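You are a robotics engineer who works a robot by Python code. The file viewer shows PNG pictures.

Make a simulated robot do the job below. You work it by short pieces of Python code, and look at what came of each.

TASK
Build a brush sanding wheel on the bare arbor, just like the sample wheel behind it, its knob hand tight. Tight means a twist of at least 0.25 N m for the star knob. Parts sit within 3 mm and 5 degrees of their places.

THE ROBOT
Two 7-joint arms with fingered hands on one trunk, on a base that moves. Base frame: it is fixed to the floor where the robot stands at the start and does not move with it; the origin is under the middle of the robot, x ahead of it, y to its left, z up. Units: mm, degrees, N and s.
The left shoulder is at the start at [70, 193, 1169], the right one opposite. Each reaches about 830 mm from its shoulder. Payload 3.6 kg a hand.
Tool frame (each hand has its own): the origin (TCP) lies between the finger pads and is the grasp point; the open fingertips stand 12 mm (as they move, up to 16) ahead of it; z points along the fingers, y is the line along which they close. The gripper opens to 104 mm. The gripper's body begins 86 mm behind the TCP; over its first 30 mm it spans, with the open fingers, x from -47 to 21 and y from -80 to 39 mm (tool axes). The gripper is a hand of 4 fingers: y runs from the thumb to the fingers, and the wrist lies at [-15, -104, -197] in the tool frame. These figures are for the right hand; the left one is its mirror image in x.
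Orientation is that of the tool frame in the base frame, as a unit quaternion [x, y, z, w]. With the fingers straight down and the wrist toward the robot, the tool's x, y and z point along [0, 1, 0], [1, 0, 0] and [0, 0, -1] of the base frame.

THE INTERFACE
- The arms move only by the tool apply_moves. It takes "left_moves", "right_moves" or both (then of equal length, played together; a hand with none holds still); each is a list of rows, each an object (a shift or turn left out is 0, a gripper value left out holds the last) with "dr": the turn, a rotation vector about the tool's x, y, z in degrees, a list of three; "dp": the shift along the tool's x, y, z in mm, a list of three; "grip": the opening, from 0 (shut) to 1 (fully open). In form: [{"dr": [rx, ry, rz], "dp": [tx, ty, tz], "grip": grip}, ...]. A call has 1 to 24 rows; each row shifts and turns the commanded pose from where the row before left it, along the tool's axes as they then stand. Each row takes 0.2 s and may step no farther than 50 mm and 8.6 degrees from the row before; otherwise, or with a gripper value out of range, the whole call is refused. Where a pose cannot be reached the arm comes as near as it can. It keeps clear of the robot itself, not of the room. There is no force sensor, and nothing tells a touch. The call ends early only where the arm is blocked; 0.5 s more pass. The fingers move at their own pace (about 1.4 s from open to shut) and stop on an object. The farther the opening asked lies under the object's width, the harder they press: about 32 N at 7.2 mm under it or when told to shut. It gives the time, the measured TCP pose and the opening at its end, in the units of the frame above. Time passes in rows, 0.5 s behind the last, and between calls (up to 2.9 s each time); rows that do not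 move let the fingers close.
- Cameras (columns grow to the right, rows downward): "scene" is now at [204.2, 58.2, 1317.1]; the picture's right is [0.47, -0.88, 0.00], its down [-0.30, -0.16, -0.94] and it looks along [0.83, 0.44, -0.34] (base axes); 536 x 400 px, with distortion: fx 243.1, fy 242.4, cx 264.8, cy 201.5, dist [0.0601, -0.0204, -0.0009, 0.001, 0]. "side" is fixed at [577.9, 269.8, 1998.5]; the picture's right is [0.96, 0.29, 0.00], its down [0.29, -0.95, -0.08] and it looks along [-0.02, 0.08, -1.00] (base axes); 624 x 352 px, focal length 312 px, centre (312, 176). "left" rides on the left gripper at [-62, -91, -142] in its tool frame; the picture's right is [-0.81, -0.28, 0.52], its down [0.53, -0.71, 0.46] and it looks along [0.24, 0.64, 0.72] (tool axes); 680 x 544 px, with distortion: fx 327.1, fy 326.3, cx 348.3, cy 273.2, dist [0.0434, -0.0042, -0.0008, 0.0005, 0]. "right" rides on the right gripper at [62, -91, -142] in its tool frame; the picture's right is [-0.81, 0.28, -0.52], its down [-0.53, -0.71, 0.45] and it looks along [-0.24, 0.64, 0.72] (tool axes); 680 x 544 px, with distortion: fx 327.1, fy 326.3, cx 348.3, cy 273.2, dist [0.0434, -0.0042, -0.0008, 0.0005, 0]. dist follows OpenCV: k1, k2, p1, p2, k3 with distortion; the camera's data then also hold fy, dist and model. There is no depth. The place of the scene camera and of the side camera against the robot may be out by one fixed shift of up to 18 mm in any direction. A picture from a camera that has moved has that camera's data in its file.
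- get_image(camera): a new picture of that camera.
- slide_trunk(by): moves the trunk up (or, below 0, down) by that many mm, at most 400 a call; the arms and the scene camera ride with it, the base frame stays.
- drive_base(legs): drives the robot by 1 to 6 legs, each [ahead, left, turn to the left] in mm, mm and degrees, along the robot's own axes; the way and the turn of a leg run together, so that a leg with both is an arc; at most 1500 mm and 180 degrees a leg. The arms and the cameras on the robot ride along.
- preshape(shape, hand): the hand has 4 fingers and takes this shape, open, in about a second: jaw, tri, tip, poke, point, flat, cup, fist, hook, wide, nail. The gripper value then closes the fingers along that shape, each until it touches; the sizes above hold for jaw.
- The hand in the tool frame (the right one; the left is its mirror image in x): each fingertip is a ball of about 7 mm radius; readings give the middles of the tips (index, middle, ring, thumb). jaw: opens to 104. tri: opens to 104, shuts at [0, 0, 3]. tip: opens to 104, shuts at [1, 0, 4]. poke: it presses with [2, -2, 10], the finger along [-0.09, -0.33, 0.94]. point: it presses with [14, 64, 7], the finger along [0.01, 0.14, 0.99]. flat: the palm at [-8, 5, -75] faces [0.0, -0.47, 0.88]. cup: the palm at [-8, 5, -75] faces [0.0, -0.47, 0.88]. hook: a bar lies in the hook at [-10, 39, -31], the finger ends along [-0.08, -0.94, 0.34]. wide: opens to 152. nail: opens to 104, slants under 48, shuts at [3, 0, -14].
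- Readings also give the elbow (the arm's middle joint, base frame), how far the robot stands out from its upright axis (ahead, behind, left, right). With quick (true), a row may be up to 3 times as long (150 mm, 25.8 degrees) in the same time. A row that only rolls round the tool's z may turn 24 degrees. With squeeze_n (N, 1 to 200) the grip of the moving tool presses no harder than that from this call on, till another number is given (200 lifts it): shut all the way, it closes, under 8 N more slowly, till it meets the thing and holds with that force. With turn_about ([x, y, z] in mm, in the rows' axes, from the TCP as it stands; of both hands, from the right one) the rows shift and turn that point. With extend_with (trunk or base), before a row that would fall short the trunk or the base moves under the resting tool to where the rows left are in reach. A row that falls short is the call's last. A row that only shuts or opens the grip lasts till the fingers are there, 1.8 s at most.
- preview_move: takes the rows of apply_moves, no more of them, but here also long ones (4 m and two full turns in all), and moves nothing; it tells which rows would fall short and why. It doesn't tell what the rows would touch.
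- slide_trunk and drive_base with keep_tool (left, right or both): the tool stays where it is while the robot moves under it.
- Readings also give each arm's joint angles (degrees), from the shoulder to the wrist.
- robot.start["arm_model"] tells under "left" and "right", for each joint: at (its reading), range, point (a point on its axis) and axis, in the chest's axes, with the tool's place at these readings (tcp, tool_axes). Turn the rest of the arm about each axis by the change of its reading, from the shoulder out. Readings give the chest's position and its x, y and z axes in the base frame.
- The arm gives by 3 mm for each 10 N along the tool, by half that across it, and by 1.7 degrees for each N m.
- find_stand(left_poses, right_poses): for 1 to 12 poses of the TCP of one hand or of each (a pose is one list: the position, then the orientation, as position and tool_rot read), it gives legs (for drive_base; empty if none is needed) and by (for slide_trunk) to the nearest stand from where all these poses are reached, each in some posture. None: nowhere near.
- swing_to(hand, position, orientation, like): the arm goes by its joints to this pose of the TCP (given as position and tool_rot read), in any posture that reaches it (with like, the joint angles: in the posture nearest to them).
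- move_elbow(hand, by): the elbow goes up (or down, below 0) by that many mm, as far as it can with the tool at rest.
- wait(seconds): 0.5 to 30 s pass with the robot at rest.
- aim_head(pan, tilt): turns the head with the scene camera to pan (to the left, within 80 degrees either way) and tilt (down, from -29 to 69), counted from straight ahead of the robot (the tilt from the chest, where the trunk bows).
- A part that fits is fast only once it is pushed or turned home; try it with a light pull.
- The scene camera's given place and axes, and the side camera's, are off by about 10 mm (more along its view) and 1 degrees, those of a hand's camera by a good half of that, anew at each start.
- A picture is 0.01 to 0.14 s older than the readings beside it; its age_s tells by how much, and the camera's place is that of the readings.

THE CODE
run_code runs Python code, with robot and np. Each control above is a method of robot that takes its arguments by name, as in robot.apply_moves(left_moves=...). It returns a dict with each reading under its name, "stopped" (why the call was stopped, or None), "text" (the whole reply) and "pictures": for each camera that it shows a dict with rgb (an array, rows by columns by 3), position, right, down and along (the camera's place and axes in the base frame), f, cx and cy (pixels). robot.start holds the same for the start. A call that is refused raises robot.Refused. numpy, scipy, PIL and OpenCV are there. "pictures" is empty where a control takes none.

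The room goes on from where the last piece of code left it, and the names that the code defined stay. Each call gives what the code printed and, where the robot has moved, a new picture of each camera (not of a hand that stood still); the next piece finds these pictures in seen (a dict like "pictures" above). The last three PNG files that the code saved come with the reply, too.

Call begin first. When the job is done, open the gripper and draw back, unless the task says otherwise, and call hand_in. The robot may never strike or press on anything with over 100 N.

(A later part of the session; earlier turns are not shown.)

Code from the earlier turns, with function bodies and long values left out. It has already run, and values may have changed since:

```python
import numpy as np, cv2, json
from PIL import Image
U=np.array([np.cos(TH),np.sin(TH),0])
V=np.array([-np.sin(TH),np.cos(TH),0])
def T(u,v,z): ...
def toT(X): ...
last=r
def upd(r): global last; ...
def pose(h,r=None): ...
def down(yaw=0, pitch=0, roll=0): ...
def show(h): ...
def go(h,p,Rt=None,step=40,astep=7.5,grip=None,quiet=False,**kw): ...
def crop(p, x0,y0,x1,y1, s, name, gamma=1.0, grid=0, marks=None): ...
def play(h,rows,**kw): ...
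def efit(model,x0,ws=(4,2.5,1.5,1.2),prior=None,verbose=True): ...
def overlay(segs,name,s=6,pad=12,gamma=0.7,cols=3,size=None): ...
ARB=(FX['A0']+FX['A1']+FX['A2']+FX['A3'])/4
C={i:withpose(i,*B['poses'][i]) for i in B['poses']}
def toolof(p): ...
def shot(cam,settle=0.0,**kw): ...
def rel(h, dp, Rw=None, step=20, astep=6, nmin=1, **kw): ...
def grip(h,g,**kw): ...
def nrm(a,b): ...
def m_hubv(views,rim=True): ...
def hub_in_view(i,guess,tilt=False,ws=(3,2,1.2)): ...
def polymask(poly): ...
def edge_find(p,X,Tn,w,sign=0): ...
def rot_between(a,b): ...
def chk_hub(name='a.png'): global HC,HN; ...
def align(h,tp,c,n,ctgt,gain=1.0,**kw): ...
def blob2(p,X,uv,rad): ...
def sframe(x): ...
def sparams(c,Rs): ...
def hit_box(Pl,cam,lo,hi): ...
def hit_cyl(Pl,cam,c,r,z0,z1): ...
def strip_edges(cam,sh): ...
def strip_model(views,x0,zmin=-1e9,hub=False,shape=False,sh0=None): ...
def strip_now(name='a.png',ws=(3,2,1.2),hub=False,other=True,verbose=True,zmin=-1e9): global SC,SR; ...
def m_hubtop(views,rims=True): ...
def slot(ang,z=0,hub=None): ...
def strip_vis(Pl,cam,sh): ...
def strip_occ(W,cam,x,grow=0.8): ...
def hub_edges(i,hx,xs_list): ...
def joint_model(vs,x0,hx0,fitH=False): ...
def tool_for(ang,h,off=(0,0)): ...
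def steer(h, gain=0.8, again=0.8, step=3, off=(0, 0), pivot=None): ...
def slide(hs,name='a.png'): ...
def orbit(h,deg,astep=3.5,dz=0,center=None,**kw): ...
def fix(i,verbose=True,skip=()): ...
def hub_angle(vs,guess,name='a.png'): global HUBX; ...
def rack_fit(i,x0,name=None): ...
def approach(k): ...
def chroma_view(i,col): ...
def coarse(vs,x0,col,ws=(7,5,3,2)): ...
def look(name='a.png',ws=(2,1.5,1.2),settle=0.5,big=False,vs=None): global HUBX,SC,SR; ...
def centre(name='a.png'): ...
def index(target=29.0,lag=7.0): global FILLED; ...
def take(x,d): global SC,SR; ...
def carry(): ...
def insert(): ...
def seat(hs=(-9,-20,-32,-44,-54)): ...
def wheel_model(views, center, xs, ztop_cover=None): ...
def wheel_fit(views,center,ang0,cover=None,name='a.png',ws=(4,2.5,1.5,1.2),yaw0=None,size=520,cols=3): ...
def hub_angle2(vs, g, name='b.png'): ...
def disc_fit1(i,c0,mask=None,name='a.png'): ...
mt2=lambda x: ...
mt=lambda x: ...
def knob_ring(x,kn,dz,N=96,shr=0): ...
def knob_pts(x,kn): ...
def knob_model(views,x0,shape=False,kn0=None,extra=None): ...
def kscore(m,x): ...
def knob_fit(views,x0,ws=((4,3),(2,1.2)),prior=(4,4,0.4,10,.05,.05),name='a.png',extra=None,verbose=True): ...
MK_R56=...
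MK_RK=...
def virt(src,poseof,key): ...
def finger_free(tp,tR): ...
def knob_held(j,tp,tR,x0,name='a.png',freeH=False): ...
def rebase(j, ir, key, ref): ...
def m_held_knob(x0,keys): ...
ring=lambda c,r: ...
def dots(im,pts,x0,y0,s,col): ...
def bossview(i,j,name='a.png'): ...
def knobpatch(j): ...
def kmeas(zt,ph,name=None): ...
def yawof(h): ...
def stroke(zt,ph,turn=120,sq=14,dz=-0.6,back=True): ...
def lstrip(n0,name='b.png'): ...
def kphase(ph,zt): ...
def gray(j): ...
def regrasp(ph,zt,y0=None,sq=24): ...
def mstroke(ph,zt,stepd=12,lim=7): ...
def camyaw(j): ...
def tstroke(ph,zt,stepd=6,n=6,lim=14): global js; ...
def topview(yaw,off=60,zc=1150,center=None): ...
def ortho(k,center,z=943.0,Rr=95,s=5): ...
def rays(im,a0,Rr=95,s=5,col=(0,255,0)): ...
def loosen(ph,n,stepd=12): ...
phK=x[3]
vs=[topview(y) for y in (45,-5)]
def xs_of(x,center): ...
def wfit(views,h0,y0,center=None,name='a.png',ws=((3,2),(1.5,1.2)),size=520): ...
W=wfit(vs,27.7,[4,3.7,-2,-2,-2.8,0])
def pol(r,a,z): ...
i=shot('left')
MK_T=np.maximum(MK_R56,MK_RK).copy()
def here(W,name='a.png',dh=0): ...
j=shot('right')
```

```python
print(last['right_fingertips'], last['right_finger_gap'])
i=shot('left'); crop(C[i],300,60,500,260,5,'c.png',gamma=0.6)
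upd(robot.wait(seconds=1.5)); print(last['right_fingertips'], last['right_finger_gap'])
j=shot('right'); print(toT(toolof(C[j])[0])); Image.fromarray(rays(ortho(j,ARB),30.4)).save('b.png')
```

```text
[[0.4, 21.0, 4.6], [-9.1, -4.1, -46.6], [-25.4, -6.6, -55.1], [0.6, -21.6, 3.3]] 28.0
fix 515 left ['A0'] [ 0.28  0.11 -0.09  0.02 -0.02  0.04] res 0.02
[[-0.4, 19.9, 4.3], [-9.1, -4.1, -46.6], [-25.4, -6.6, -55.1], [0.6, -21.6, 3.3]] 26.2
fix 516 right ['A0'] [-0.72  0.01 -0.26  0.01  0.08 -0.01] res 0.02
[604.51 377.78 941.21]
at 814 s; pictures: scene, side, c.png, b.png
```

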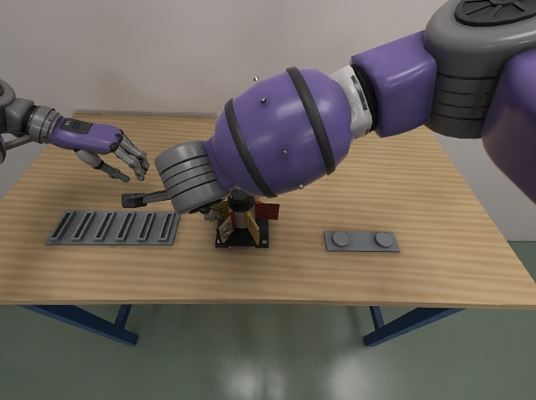

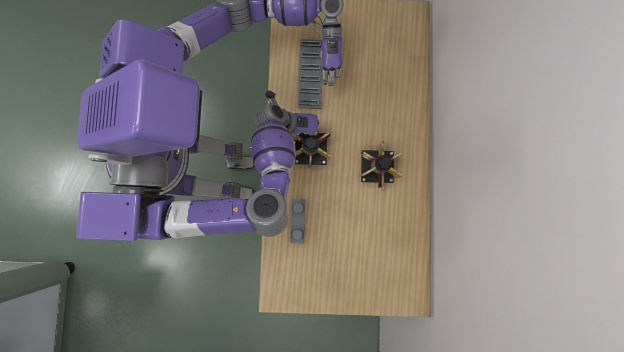

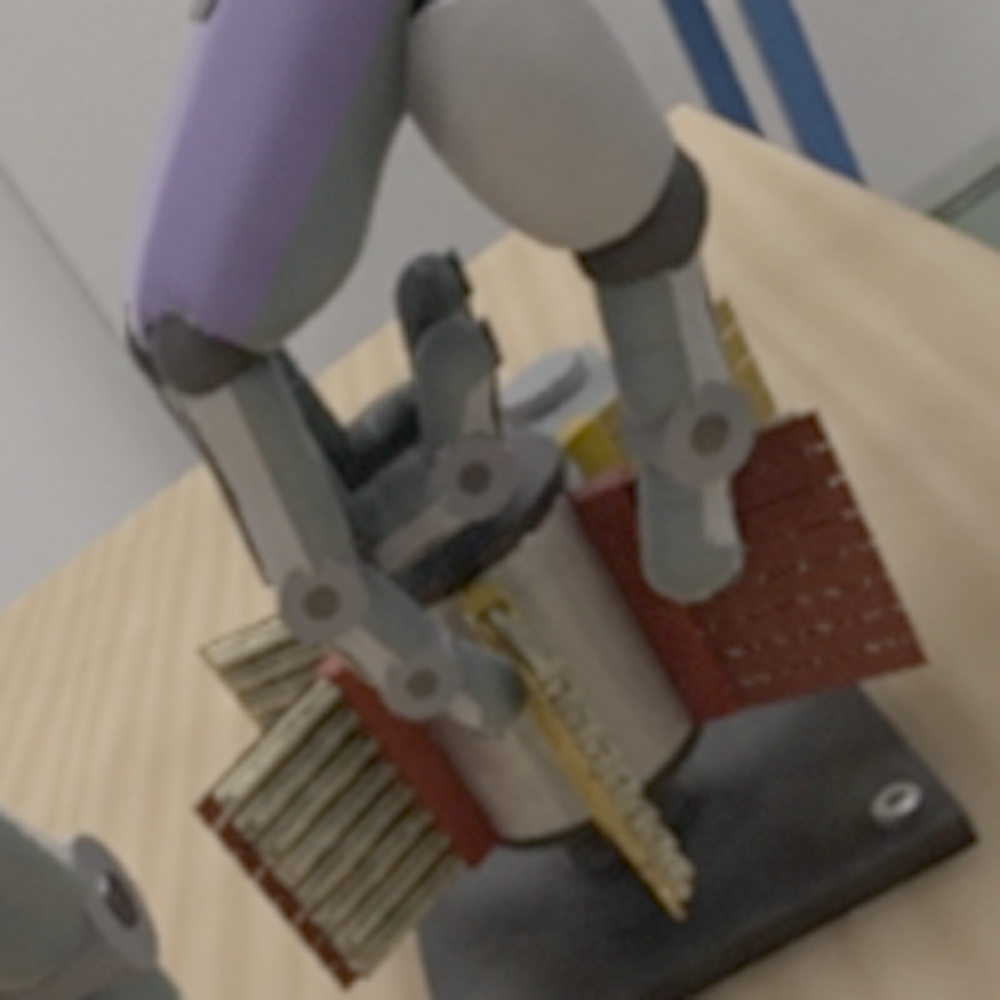

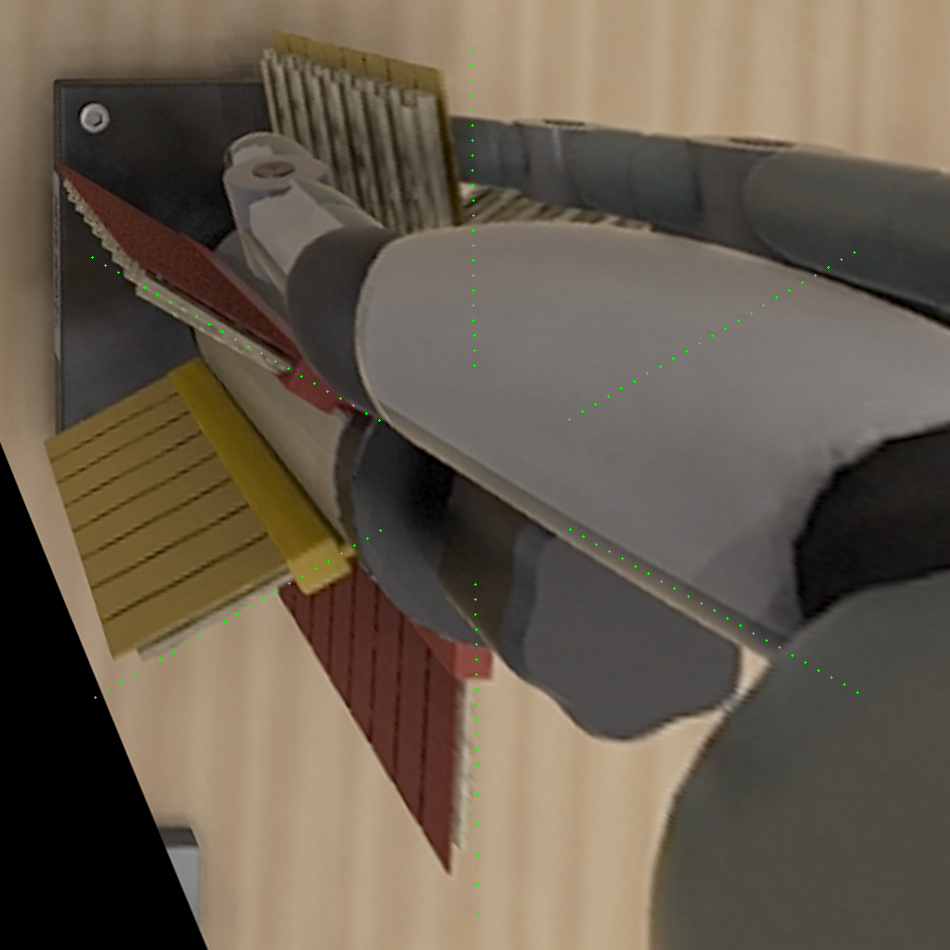

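```python
orbit('right',2.0,astep=0.5); upd(robot.wait(seconds=2.5)); print(last['right_fingertips'], last['right_finger_gap'])
j=shot('right'); print(toT(toolof(C[j])[0])); Image.fromarray(rays(ortho(j,ARB),30.4)).save('b.png')
```

```text
[[-0.4, 19.9, 4.3], [-9.1, -4.1, -46.6], [-25.4, -6.6, -55.1], [0.6, -21.6, 3.3]] 25.9
fix 517 right ['A0'] [-0.51 -0.12 -0.17 -0.01  0.06 -0.01] res 0.02
[602.45 377.06 940.45]
at 818 s; pictures: scene, side, b.png
```

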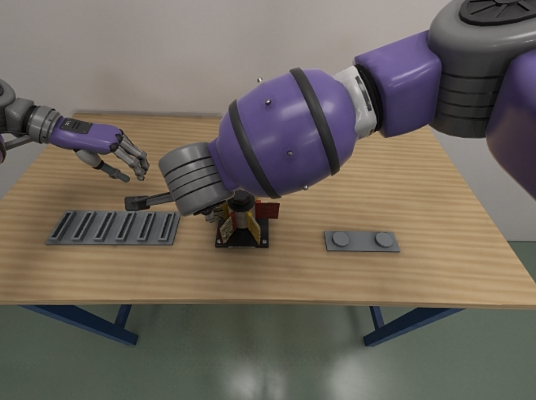

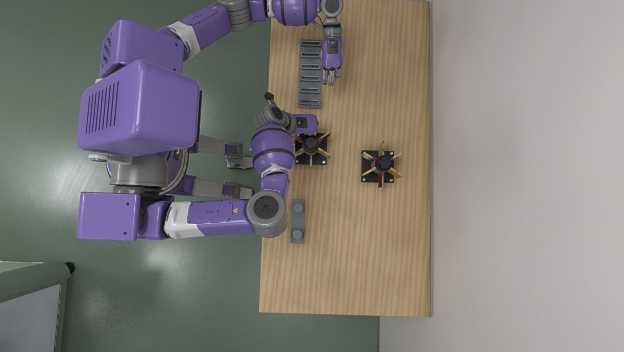

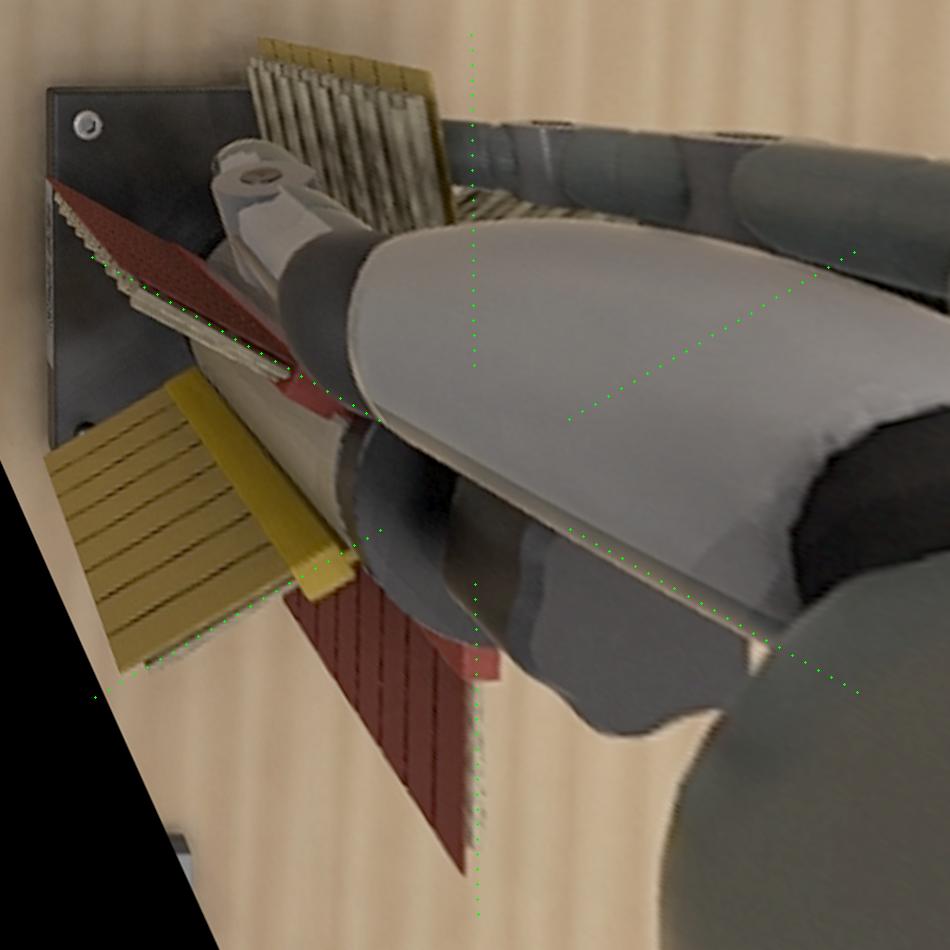

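```python
orbit('right',-7,astep=2); rel('right',[0,0,70],step=10); show('right')
upd(robot.preshape(shape='tri',hand='right'))
vs=[topview(y) for y in (-5,45)]
W=wfit(vs,33,[5,5,-2,-2,-3,0],name='b.png')
play('right',[{'grip':0.58}],squeeze_n=32)
go('right',ARB+[0,0,1005],down(50),step=20,quiet=True)
x,i,j=kmeas(972.8,phK,name='a.png')
```

```text
right T [ 609.67  379.58 1012.2 ] yaw 0.8 z [-0.001, 0.007, -1.0] gap 25.7 q [117.4, 1.4, -106.6, 103.5, -122.1, 80.8, -71.6] t 820.8
fix 518 right ['A0', 'A1', 'A2', 'S0'] [-0.02  0.39 -0.71  0.08 -0.02 -0.01] res 0.16
fix 519 right ['A2', 'A3', 'S3'] [ 0.14 -0.23 -0.46 -0.04 -0.03 -0.01] res 0.15
hub 32.9 play [ 5.2  4.3 -1.9 -3.4 -3.5  1.4] off [ 0.19 -0.37] n [56, 130, 176, 147, 156, 62] score 0.51
  knob [  620.74   317.06   973.   -1361.62] score 0.62
at 831 s; pictures: scene, right, side, b.png, a.png
```

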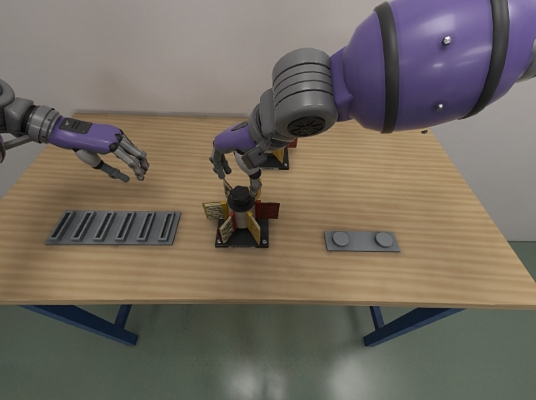

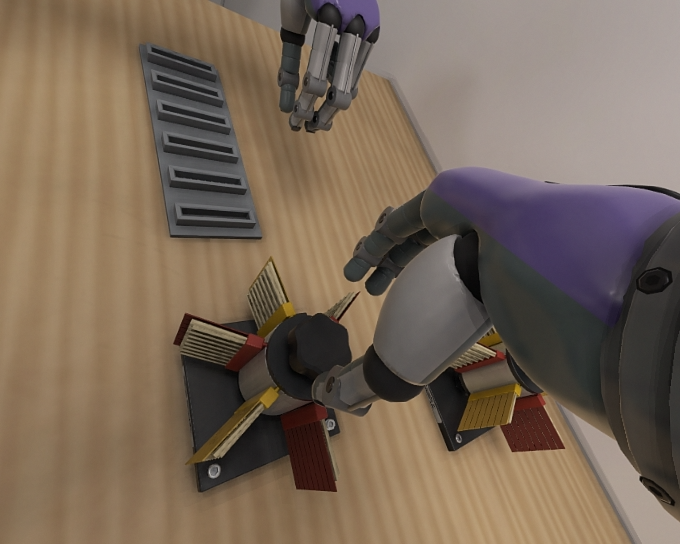

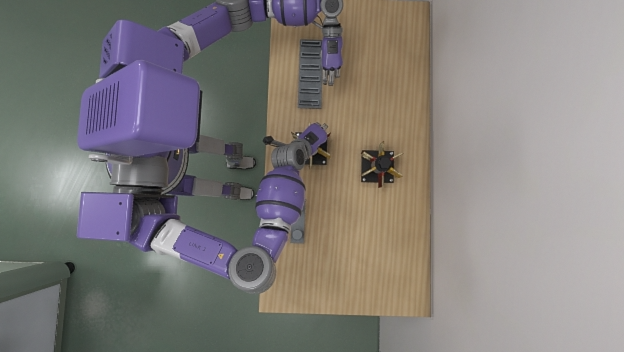

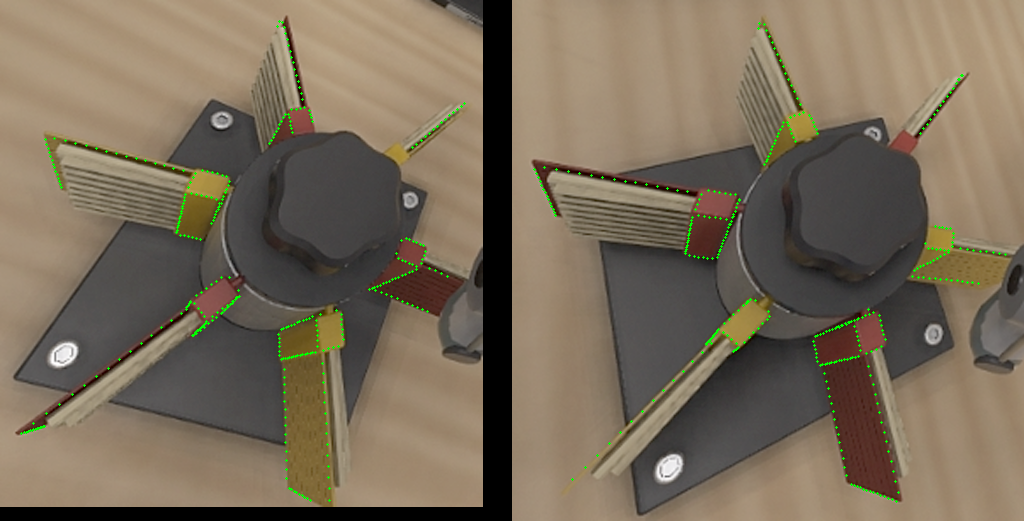

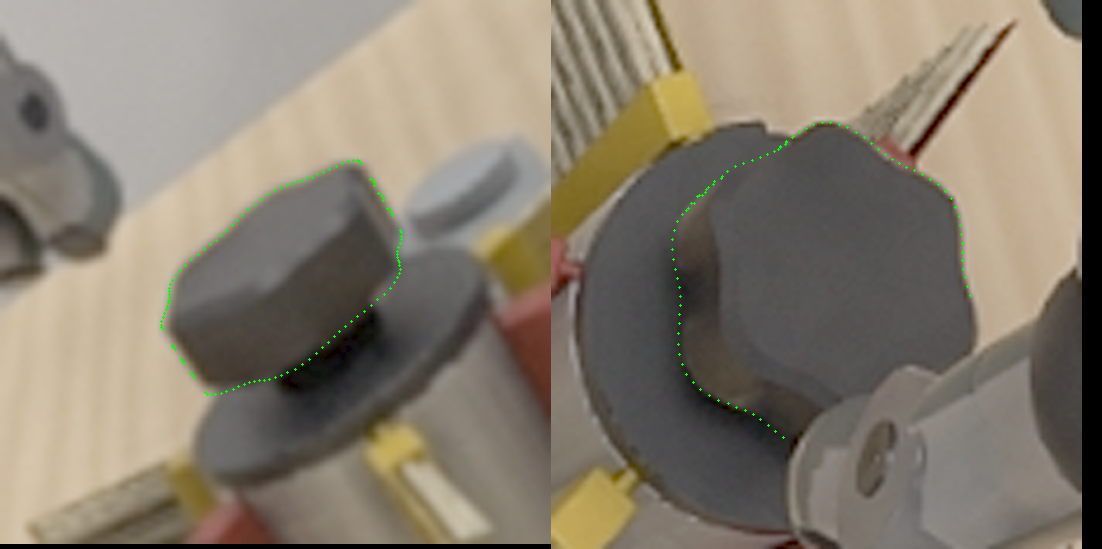

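```python
x=regrasp(x[3],972.6,y0=49.5,sq=32); ph=x[3]
ya=yawof('right')
orbit('right',-96,astep=6,dz=-0.4,center=pose('right')[0]*[1,1,0])
y=yawof('right'); print('lag %.2f'%(y-ya+96),last['right_finger_gap'],last['right_fingertips'])
play('right',[{'grip':0.58}]); print('spring back %.2f'%(yawof('right')-y))
x,i,j=kmeas(972.4,ph-96+12,name='a.png'); Image.fromarray(rays(ortho(j,ARB),30.4)).save('b.png')
```

```text
knob [  620.54   316.67   973.42 -1361.58] score 0.73
   tool [620.81 319.42 967.21] corr [ 0.94 -2.64  1.71]
   gap 26.9 [[8.1, 22.9, 3.5], [-7.8, 21.9, 3.2], [-25.0, -6.0, -61.1], [-1.6, -21.9, 2.7]]
lag 0.30 24.3 [[9.4, 20.1, 4.3], [-10.7, 21.2, 4.1], [-25.7, -3.4, -66.5], [-4.1, -23.9, 2.8]]
spring back -0.57
  knob [  621.36   317.07   973.22 -1447.46] score 0.66
at 839 s; pictures: scene, right, side, a.png, b.png
```

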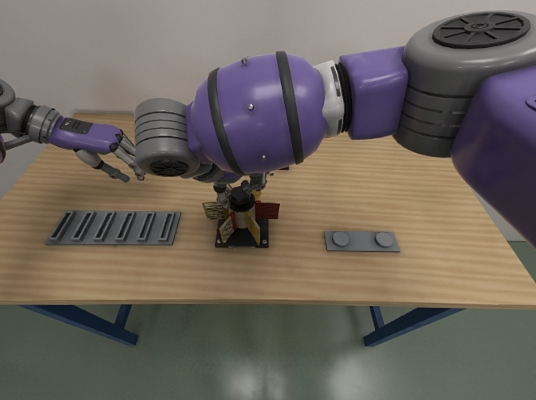

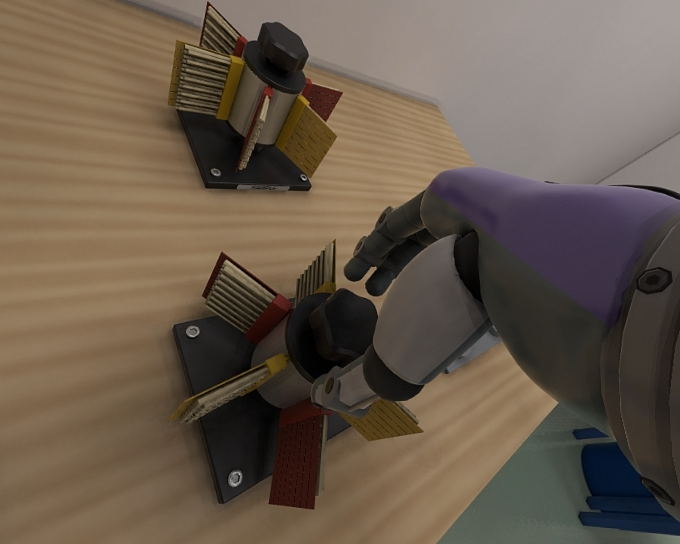

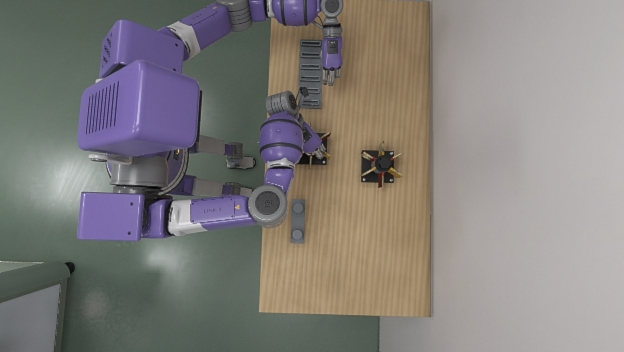

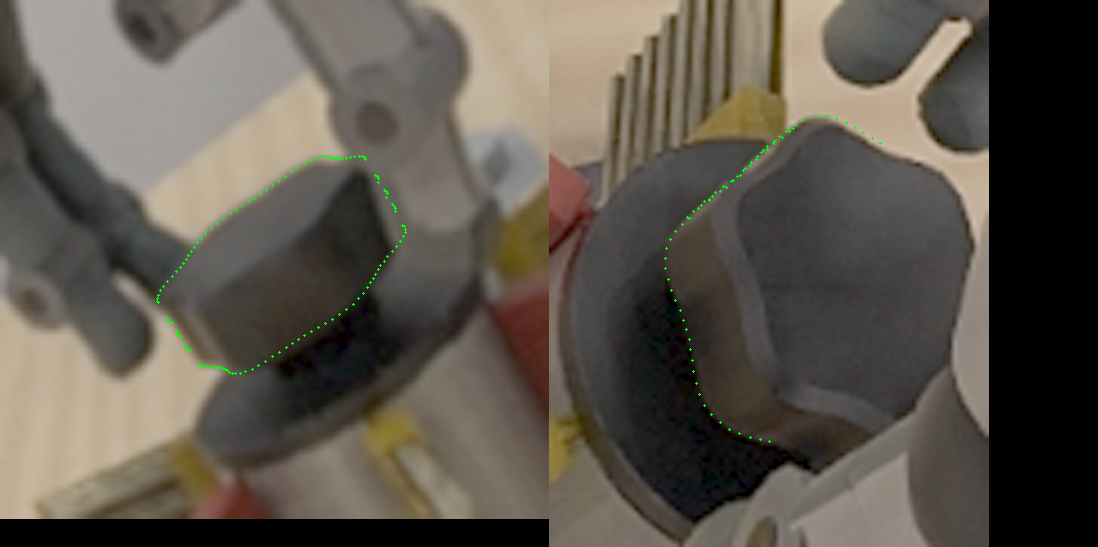

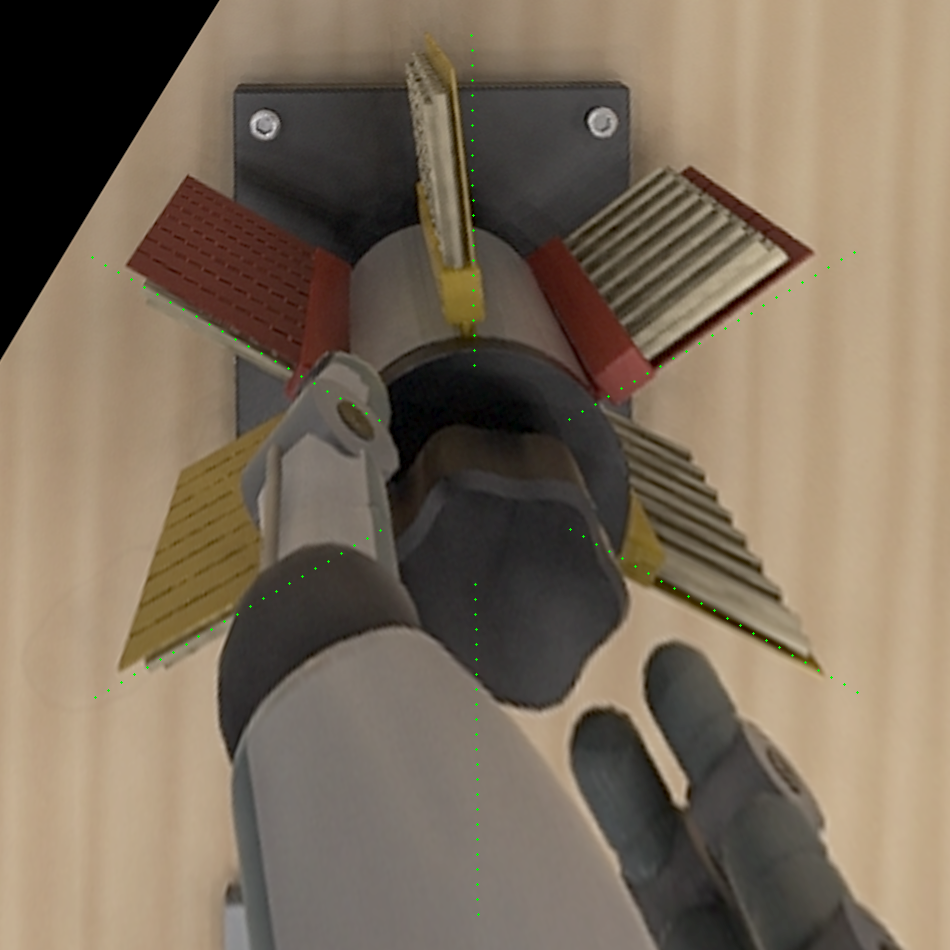

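```python
x=regrasp(x[3],972.4,y0=26.5,sq=32); ph=x[3]
ya=yawof('right'); ycmd=ya; phk=ph
for stp in (30,10,9):
    orbit('right',-stp,astep=3,center=pose('right')[0]*[1,1,0]); ycmd-=stp
    y=yawof('right'); xk,sc,j=kphase(phk-(stp-14 if stp>20 else stp*0.75),972.3); phk=xk[3]
    print('cmd %.1f lag %.2f knob %.1f slip %.1f sc %.2f'%(ycmd,y-ycmd,phk,(phk-ph)-(y-ya),sc),last['right_finger_gap'],last['right_fingertips'])
    if phk<-1480 or (phk-ph)-(y-ya)>22: break
ja=j; pa,Ra=toolof(C[ja]); ya_=yawof('right')
play('right',[{'grip':0.62}]); upd(robot.wait(seconds=0.5))
jb=shot('right'); pb,Rb=toolof(C[jb]); yb_=yawof('right')
print('reading yaw',ya_,yb_,'cam',camyaw(ja),camyaw(jb),'rotvec',np.degrees((Rb*Ra.inv()).as_rotvec()),'dp tool',Ra.inv().apply(pb-pa))
x,i,j=kmeas(972.3,phk,name='a.png'); Image.fromarray(rays(ortho(j,ARB),30.4)).save('b.png')
```

```text
knob [  620.84   315.93   972.88 -1448.27] score 0.64
   tool [620.6  313.59 967.3 ] corr [-0.4   3.04  1.08]
   gap 26.4 [[9.5, 22.0, 3.9], [-8.7, 20.4, 4.1], [-24.8, -7.5, -60.2], [-0.7, -25.0, 3.4]]
cmd -3.7 lag 1.08 knob -1460.7 slip 16.5 sc 0.91 23.2 [[11.0, 20.5, 4.5], [-10.7, 21.5, 3.9], [-26.3, -3.6, -65.9], [-0.7, -25.0, 3.4]]
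cmd -13.7 lag 1.33 knob -1469.2 slip 17.7 sc 0.86 23.8 [[9.3, 20.7, 4.4], [-10.7, 21.5, 3.9], [-26.3, -3.6, -65.9], [-0.7, -25.0, 3.4]]
cmd -22.7 lag 1.25 knob -1476.0 slip 20.0 sc 0.83 24.1 [[7.7, 20.1, 4.4], [-11.7, 21.8, 4.0], [-26.3, -3.6, -65.9], [-2.4, -24.5, 3.3]]
fix 531 right ['A0', 'A1', 'S0', 'S3'] [-0.37 -0.26 -0.75 -0.07  0.08 -0.02] res 0.24
reading yaw -21.462653949430347 -22.433793809977804 cam -21.587289298031532 -22.31476039160737 rotvec [ 0.    0.09 -0.73] dp tool [-1.22  0.29 -0.61]
  knob [  621.03   317.13   973.08 -1475.03] score 0.76
at 851 s; pictures: scene, right, side, a.png, b.png
```

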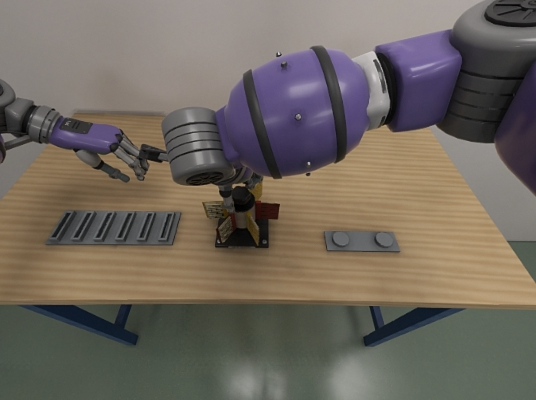

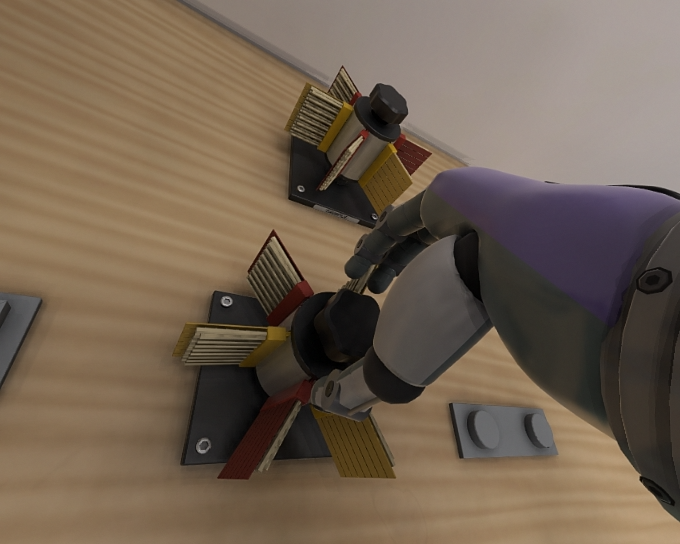

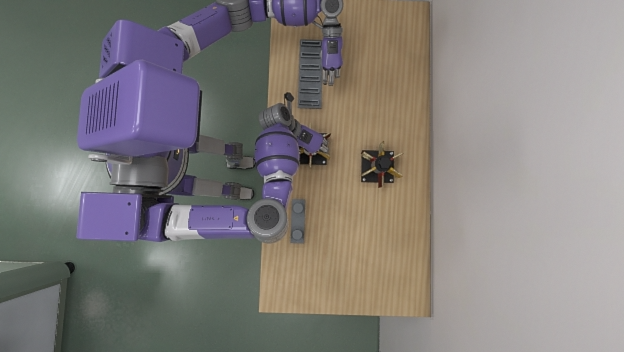

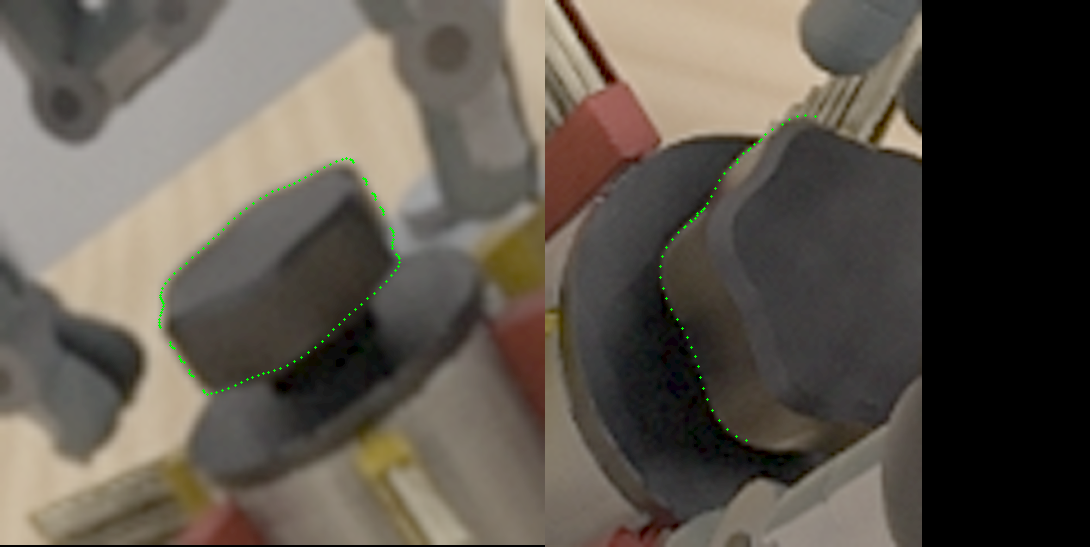

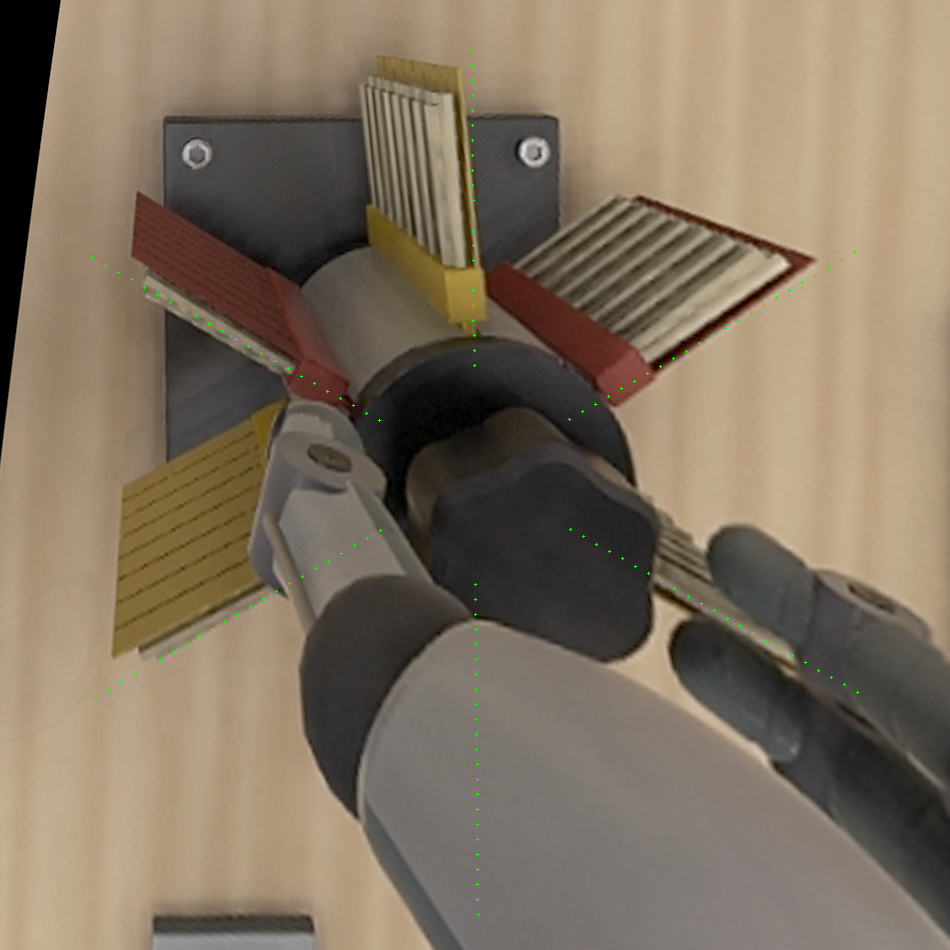

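```python
x=regrasp(x[3],972.4,y0=1.0,sq=32); ph=x[3]
ya=yawof('right'); ycmd=ya; phk=ph
for stp in (22,5):
    orbit('right',-stp,astep=3,center=pose('right')[0]*[1,1,0]); ycmd-=stp
    y=yawof('right'); xk,sc,j=kphase(phk-(stp-16 if stp>20 else stp*0.75),972.3); phk=xk[3]
    print('cmd %.1f lag %.2f knob %.1f slip %.1f sc %.2f'%(ycmd,y-ycmd,phk,(phk-ph)-(y-ya),sc),last['right_finger_gap'],last['right_fingertips'])
    if phk<-1483 or (phk-ph)-(y-ya)>22: break
ja=j; pa,Ra=toolof(C[ja]); ya_=yawof('right')
play('right',[{'grip':0.62}]); upd(robot.wait(seconds=0.5))
jb=shot('right'); pb,Rb=toolof(C[jb]); yb_=yawof('right')
print('reading yaw',ya_,yb_,'cam',camyaw(ja),camyaw(jb),'rotvec',np.degrees((Rb*Ra.inv()).as_rotvec()),'dp tool',Ra.inv().apply(pb-pa))
x,i,j=kmeas(972.3,phk,name='a.png'); phK=x[3]
rel('right',[0,0,45],step=15); play('right',[{'grip':1.0}])
vs=[topview(y) for y in (-50,-5,45)]
W=wfit(vs,30.6,[5,5,-2,-2,-3,0],name='b.png')
Image.fromarray(rays(ortho(vs[1],ARB),30.4)).save('c.png')
```

```text
knob [  620.76   317.11   973.06 -1475.04] score 0.70
   tool [621.19 315.59 967.95] corr [-0.44  0.95  0.61]
   gap 28.6 [[7.8, 23.5, 4.3], [-9.6, 21.7, 2.7], [-25.2, -6.8, -60.1], [-0.3, -23.7, 2.5]]
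cmd -20.8 lag 0.70 knob -1482.0 slip 14.4 sc 0.87 24.6 [[10.2, 20.9, 4.3], [-8.0, 22.9, 3.6], [-25.4, -3.7, -65.6], [-7.0, -22.7, 2.3]]
cmd -25.8 lag 0.83 knob -1489.8 slip 11.4 sc 0.86 25.2 [[8.9, 20.5, 4.2], [-8.5, 22.2, 3.2], [-25.4, -3.7, -65.6], [-2.6, -24.0, 3.9]]
fix 538 right ['A0', 'A1', 'S0', 'S3'] [-0.24 -0.07 -1.05  0.01  0.14 -0.03] res 0.12
reading yaw -24.953893265624806 -25.84902757973772 cam -24.789504880231938 -25.77473437710363 rotvec [-0.03  0.12 -0.99] dp tool [-0.35 -0.24 -0.28]
  knob [  621.16   317.03   973.   -1490.59] score 0.80
fix 541 right ['A0', 'A1', 'S0'] [ 1.15 -0.8  -0.87 -0.1  -0.06  0.02] res 0.08
fix 542 right ['A0', 'A1', 'A2', 'S0'] [-0.2   0.17 -0.91  0.    0.06  0.02] res 0.13
fix 543 right ['A2', 'A3', 'S3'] [ 0.9   0.51 -0.96  0.07 -0.02  0.01] res 0.19
hub 30.0 play [ 5.4  4.  -2.  -2.2 -2.2  0.5] off [-0.08 -0.13] n [117, 213, 257, 219, 193, 87] score 0.52
at 869 s; pictures: scene, right, side, a.png, b.png, c.png
```

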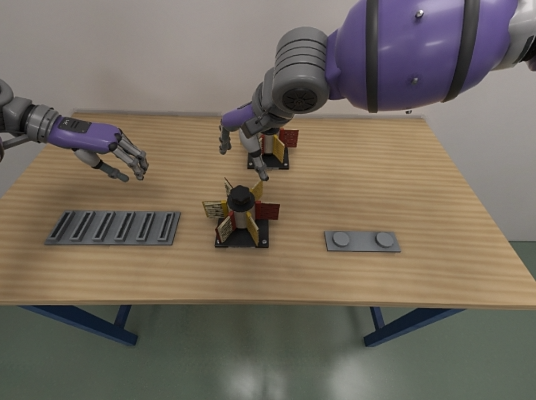

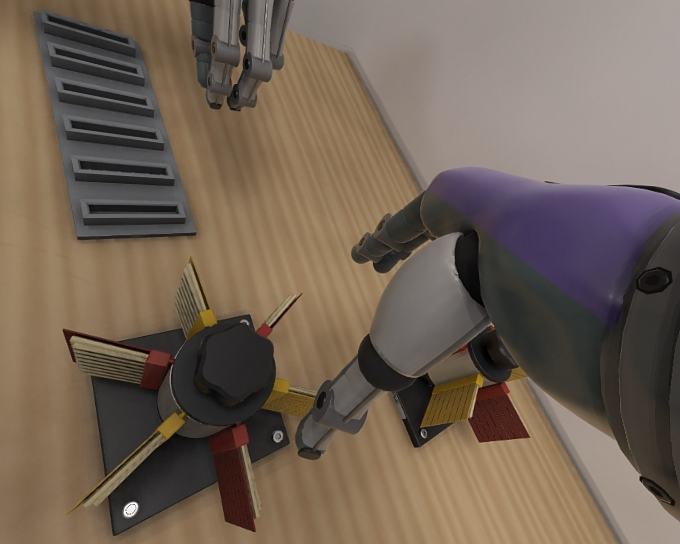

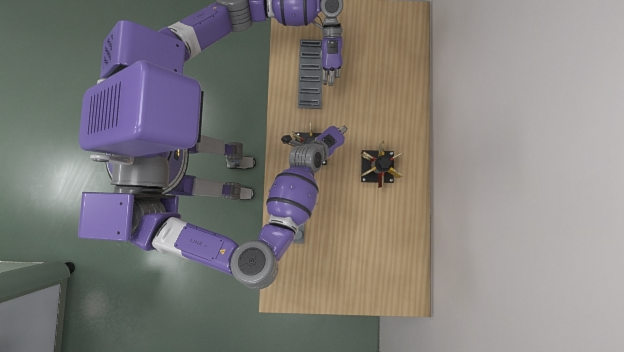

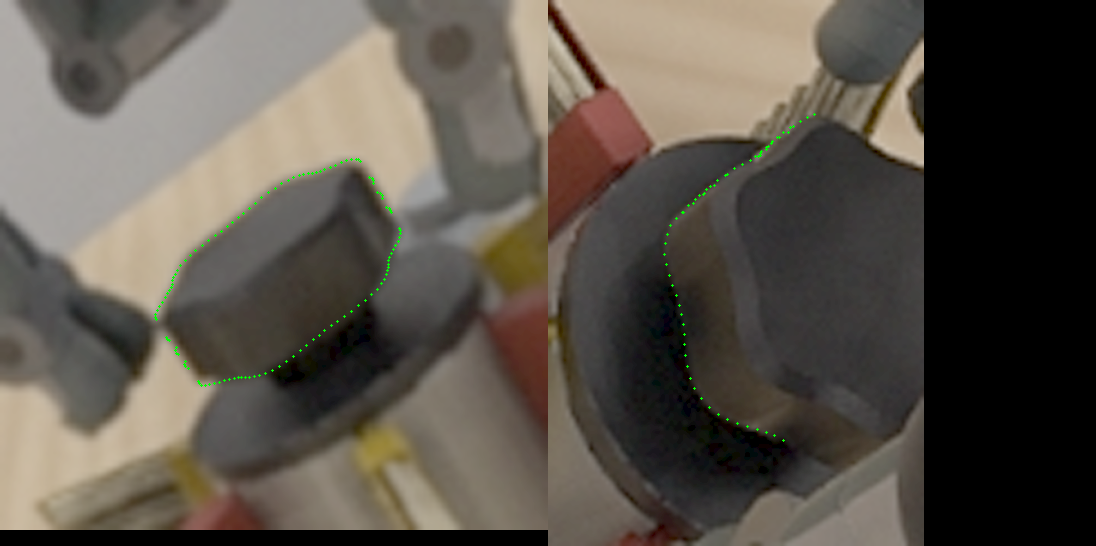

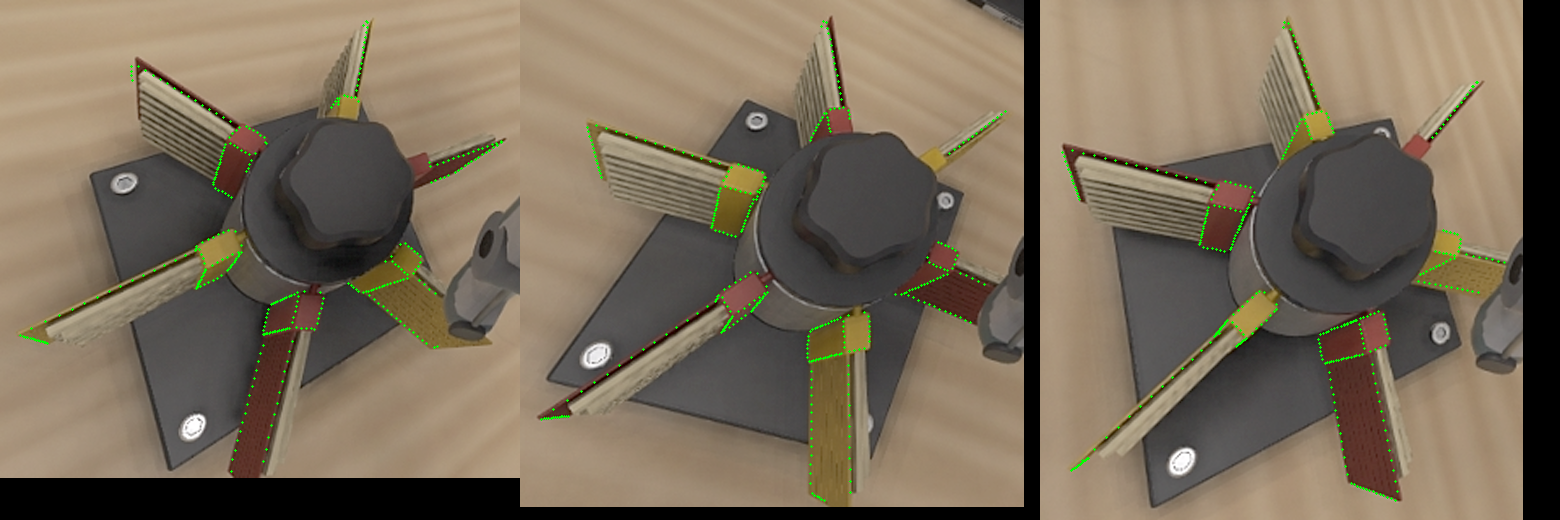

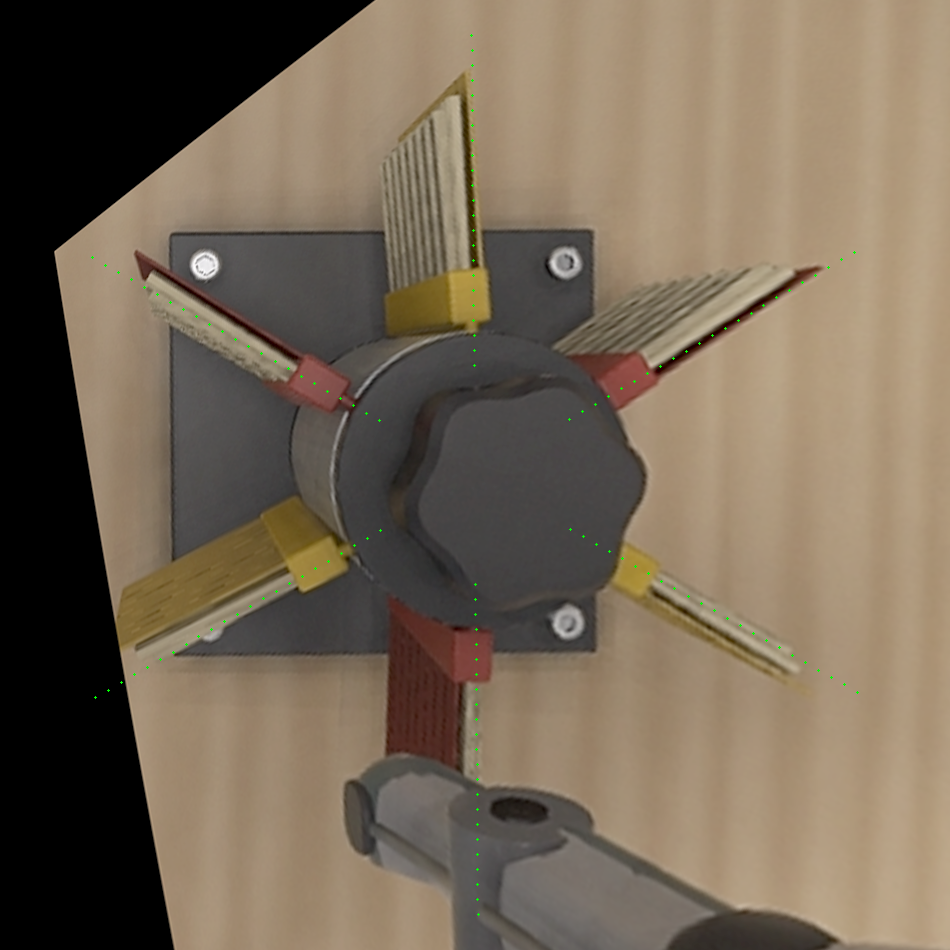

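```python
go('left',T(660,620,1010),step=20,quiet=True)
MK_T=np.zeros((544,680),np.uint8)
cv2.fillPoly(MK_T,[np.array([(346,296),(385,232),(418,196),(432,175),(460,165),(680,192),(680,544),(655,544),(590,445),(500,340),(470,352),(420,388),(385,392),(345,386),(320,368),(324,343),(372,333),(374,312),(355,312)],np.int32)],1)
MK_T=cv2.dilate(MK_T,np.ones((7,7),np.uint8))
def playk(k,p0,hub,name=None):
    j=shot('right',verbose=False); C[j]['mask']=MK_T
    x=np.r_[hub,W[1:7],0,0]; x[1+k]=p0; q=np.array([p0])
    for w in ((3,2),(1.5,1.2)):
        x[1+k]=q[0]; ms=wheel_model([j],ARB,xs_of(x,ARB),948.5)
        def m(q):
            xx=x.copy(); xx[1+k]=q[0]; return ms[k](xs_of(xx,ARB)[k])
        q=efit(m,q,ws=w,prior=[8],verbose=False)
    if name: overlay(m(q),name,size=500)
    return q[0],j,sum(len(s[1]) for s in m(q))
def tang(a): return -np.sin(np.radians(a))*U+np.cos(np.radians(a))*V   # CCW direction
def straddle(k,yaw,r=62):
    a=30+60*k; p,_=pose('right')
    go('right',[p[0],p[1],max(p[2],1005)],step=15,quiet=True)
    go('right',pol(r,a,1005),down(yaw),step=25,quiet=True)
    go('right',pol(r,a,962),down(yaw),step=12,quiet=True)
    j=shot('right',verbose=False); tp,tR=toolof(C[j]); d=pol(r,a,940)-tp
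    if np.linalg.norm(d[:2])>5 or abs(yawof('right')-yaw)>3: print('off',d,yawof('right')); return False
    rel('right',d,step=5); show('right'); return True
upd(robot.preshape(shape='tip',hand='right')); grip('right',0.25,squeeze_n=5)
if straddle(1,0):
    q,j,n=playk(1,3.9,30.0,'a.png'); tp=toolof(C[j])[0]; print('play %.1f n %d'%(q,n),'tool tangential %.1f'%((tp-ARB)@tang(90)),C[j]['used'])
    Image.fromarray(rays(ortho(j,ARB),30.0)).save('b.png')
```

```text
gap 25.7 [[0.9, 19.1, 4.3], [-9.1, -4.0, -47.4], [-25.1, -7.0, -54.9], [-0.2, -21.2, 3.4]]
right T [619.17 378.33 939.4 ] yaw -0.0 z [0.001, -0.002, -1.0] gap 27.9 q [110.7, -1.2, -113.7, 97.7, -129.2, 76.3, -68.5] t 878.5
play 3.9 n 26 tool tangential 1.0 ['A0']
at 879 s; pictures: scene, right, left, side, a.png, b.png
```

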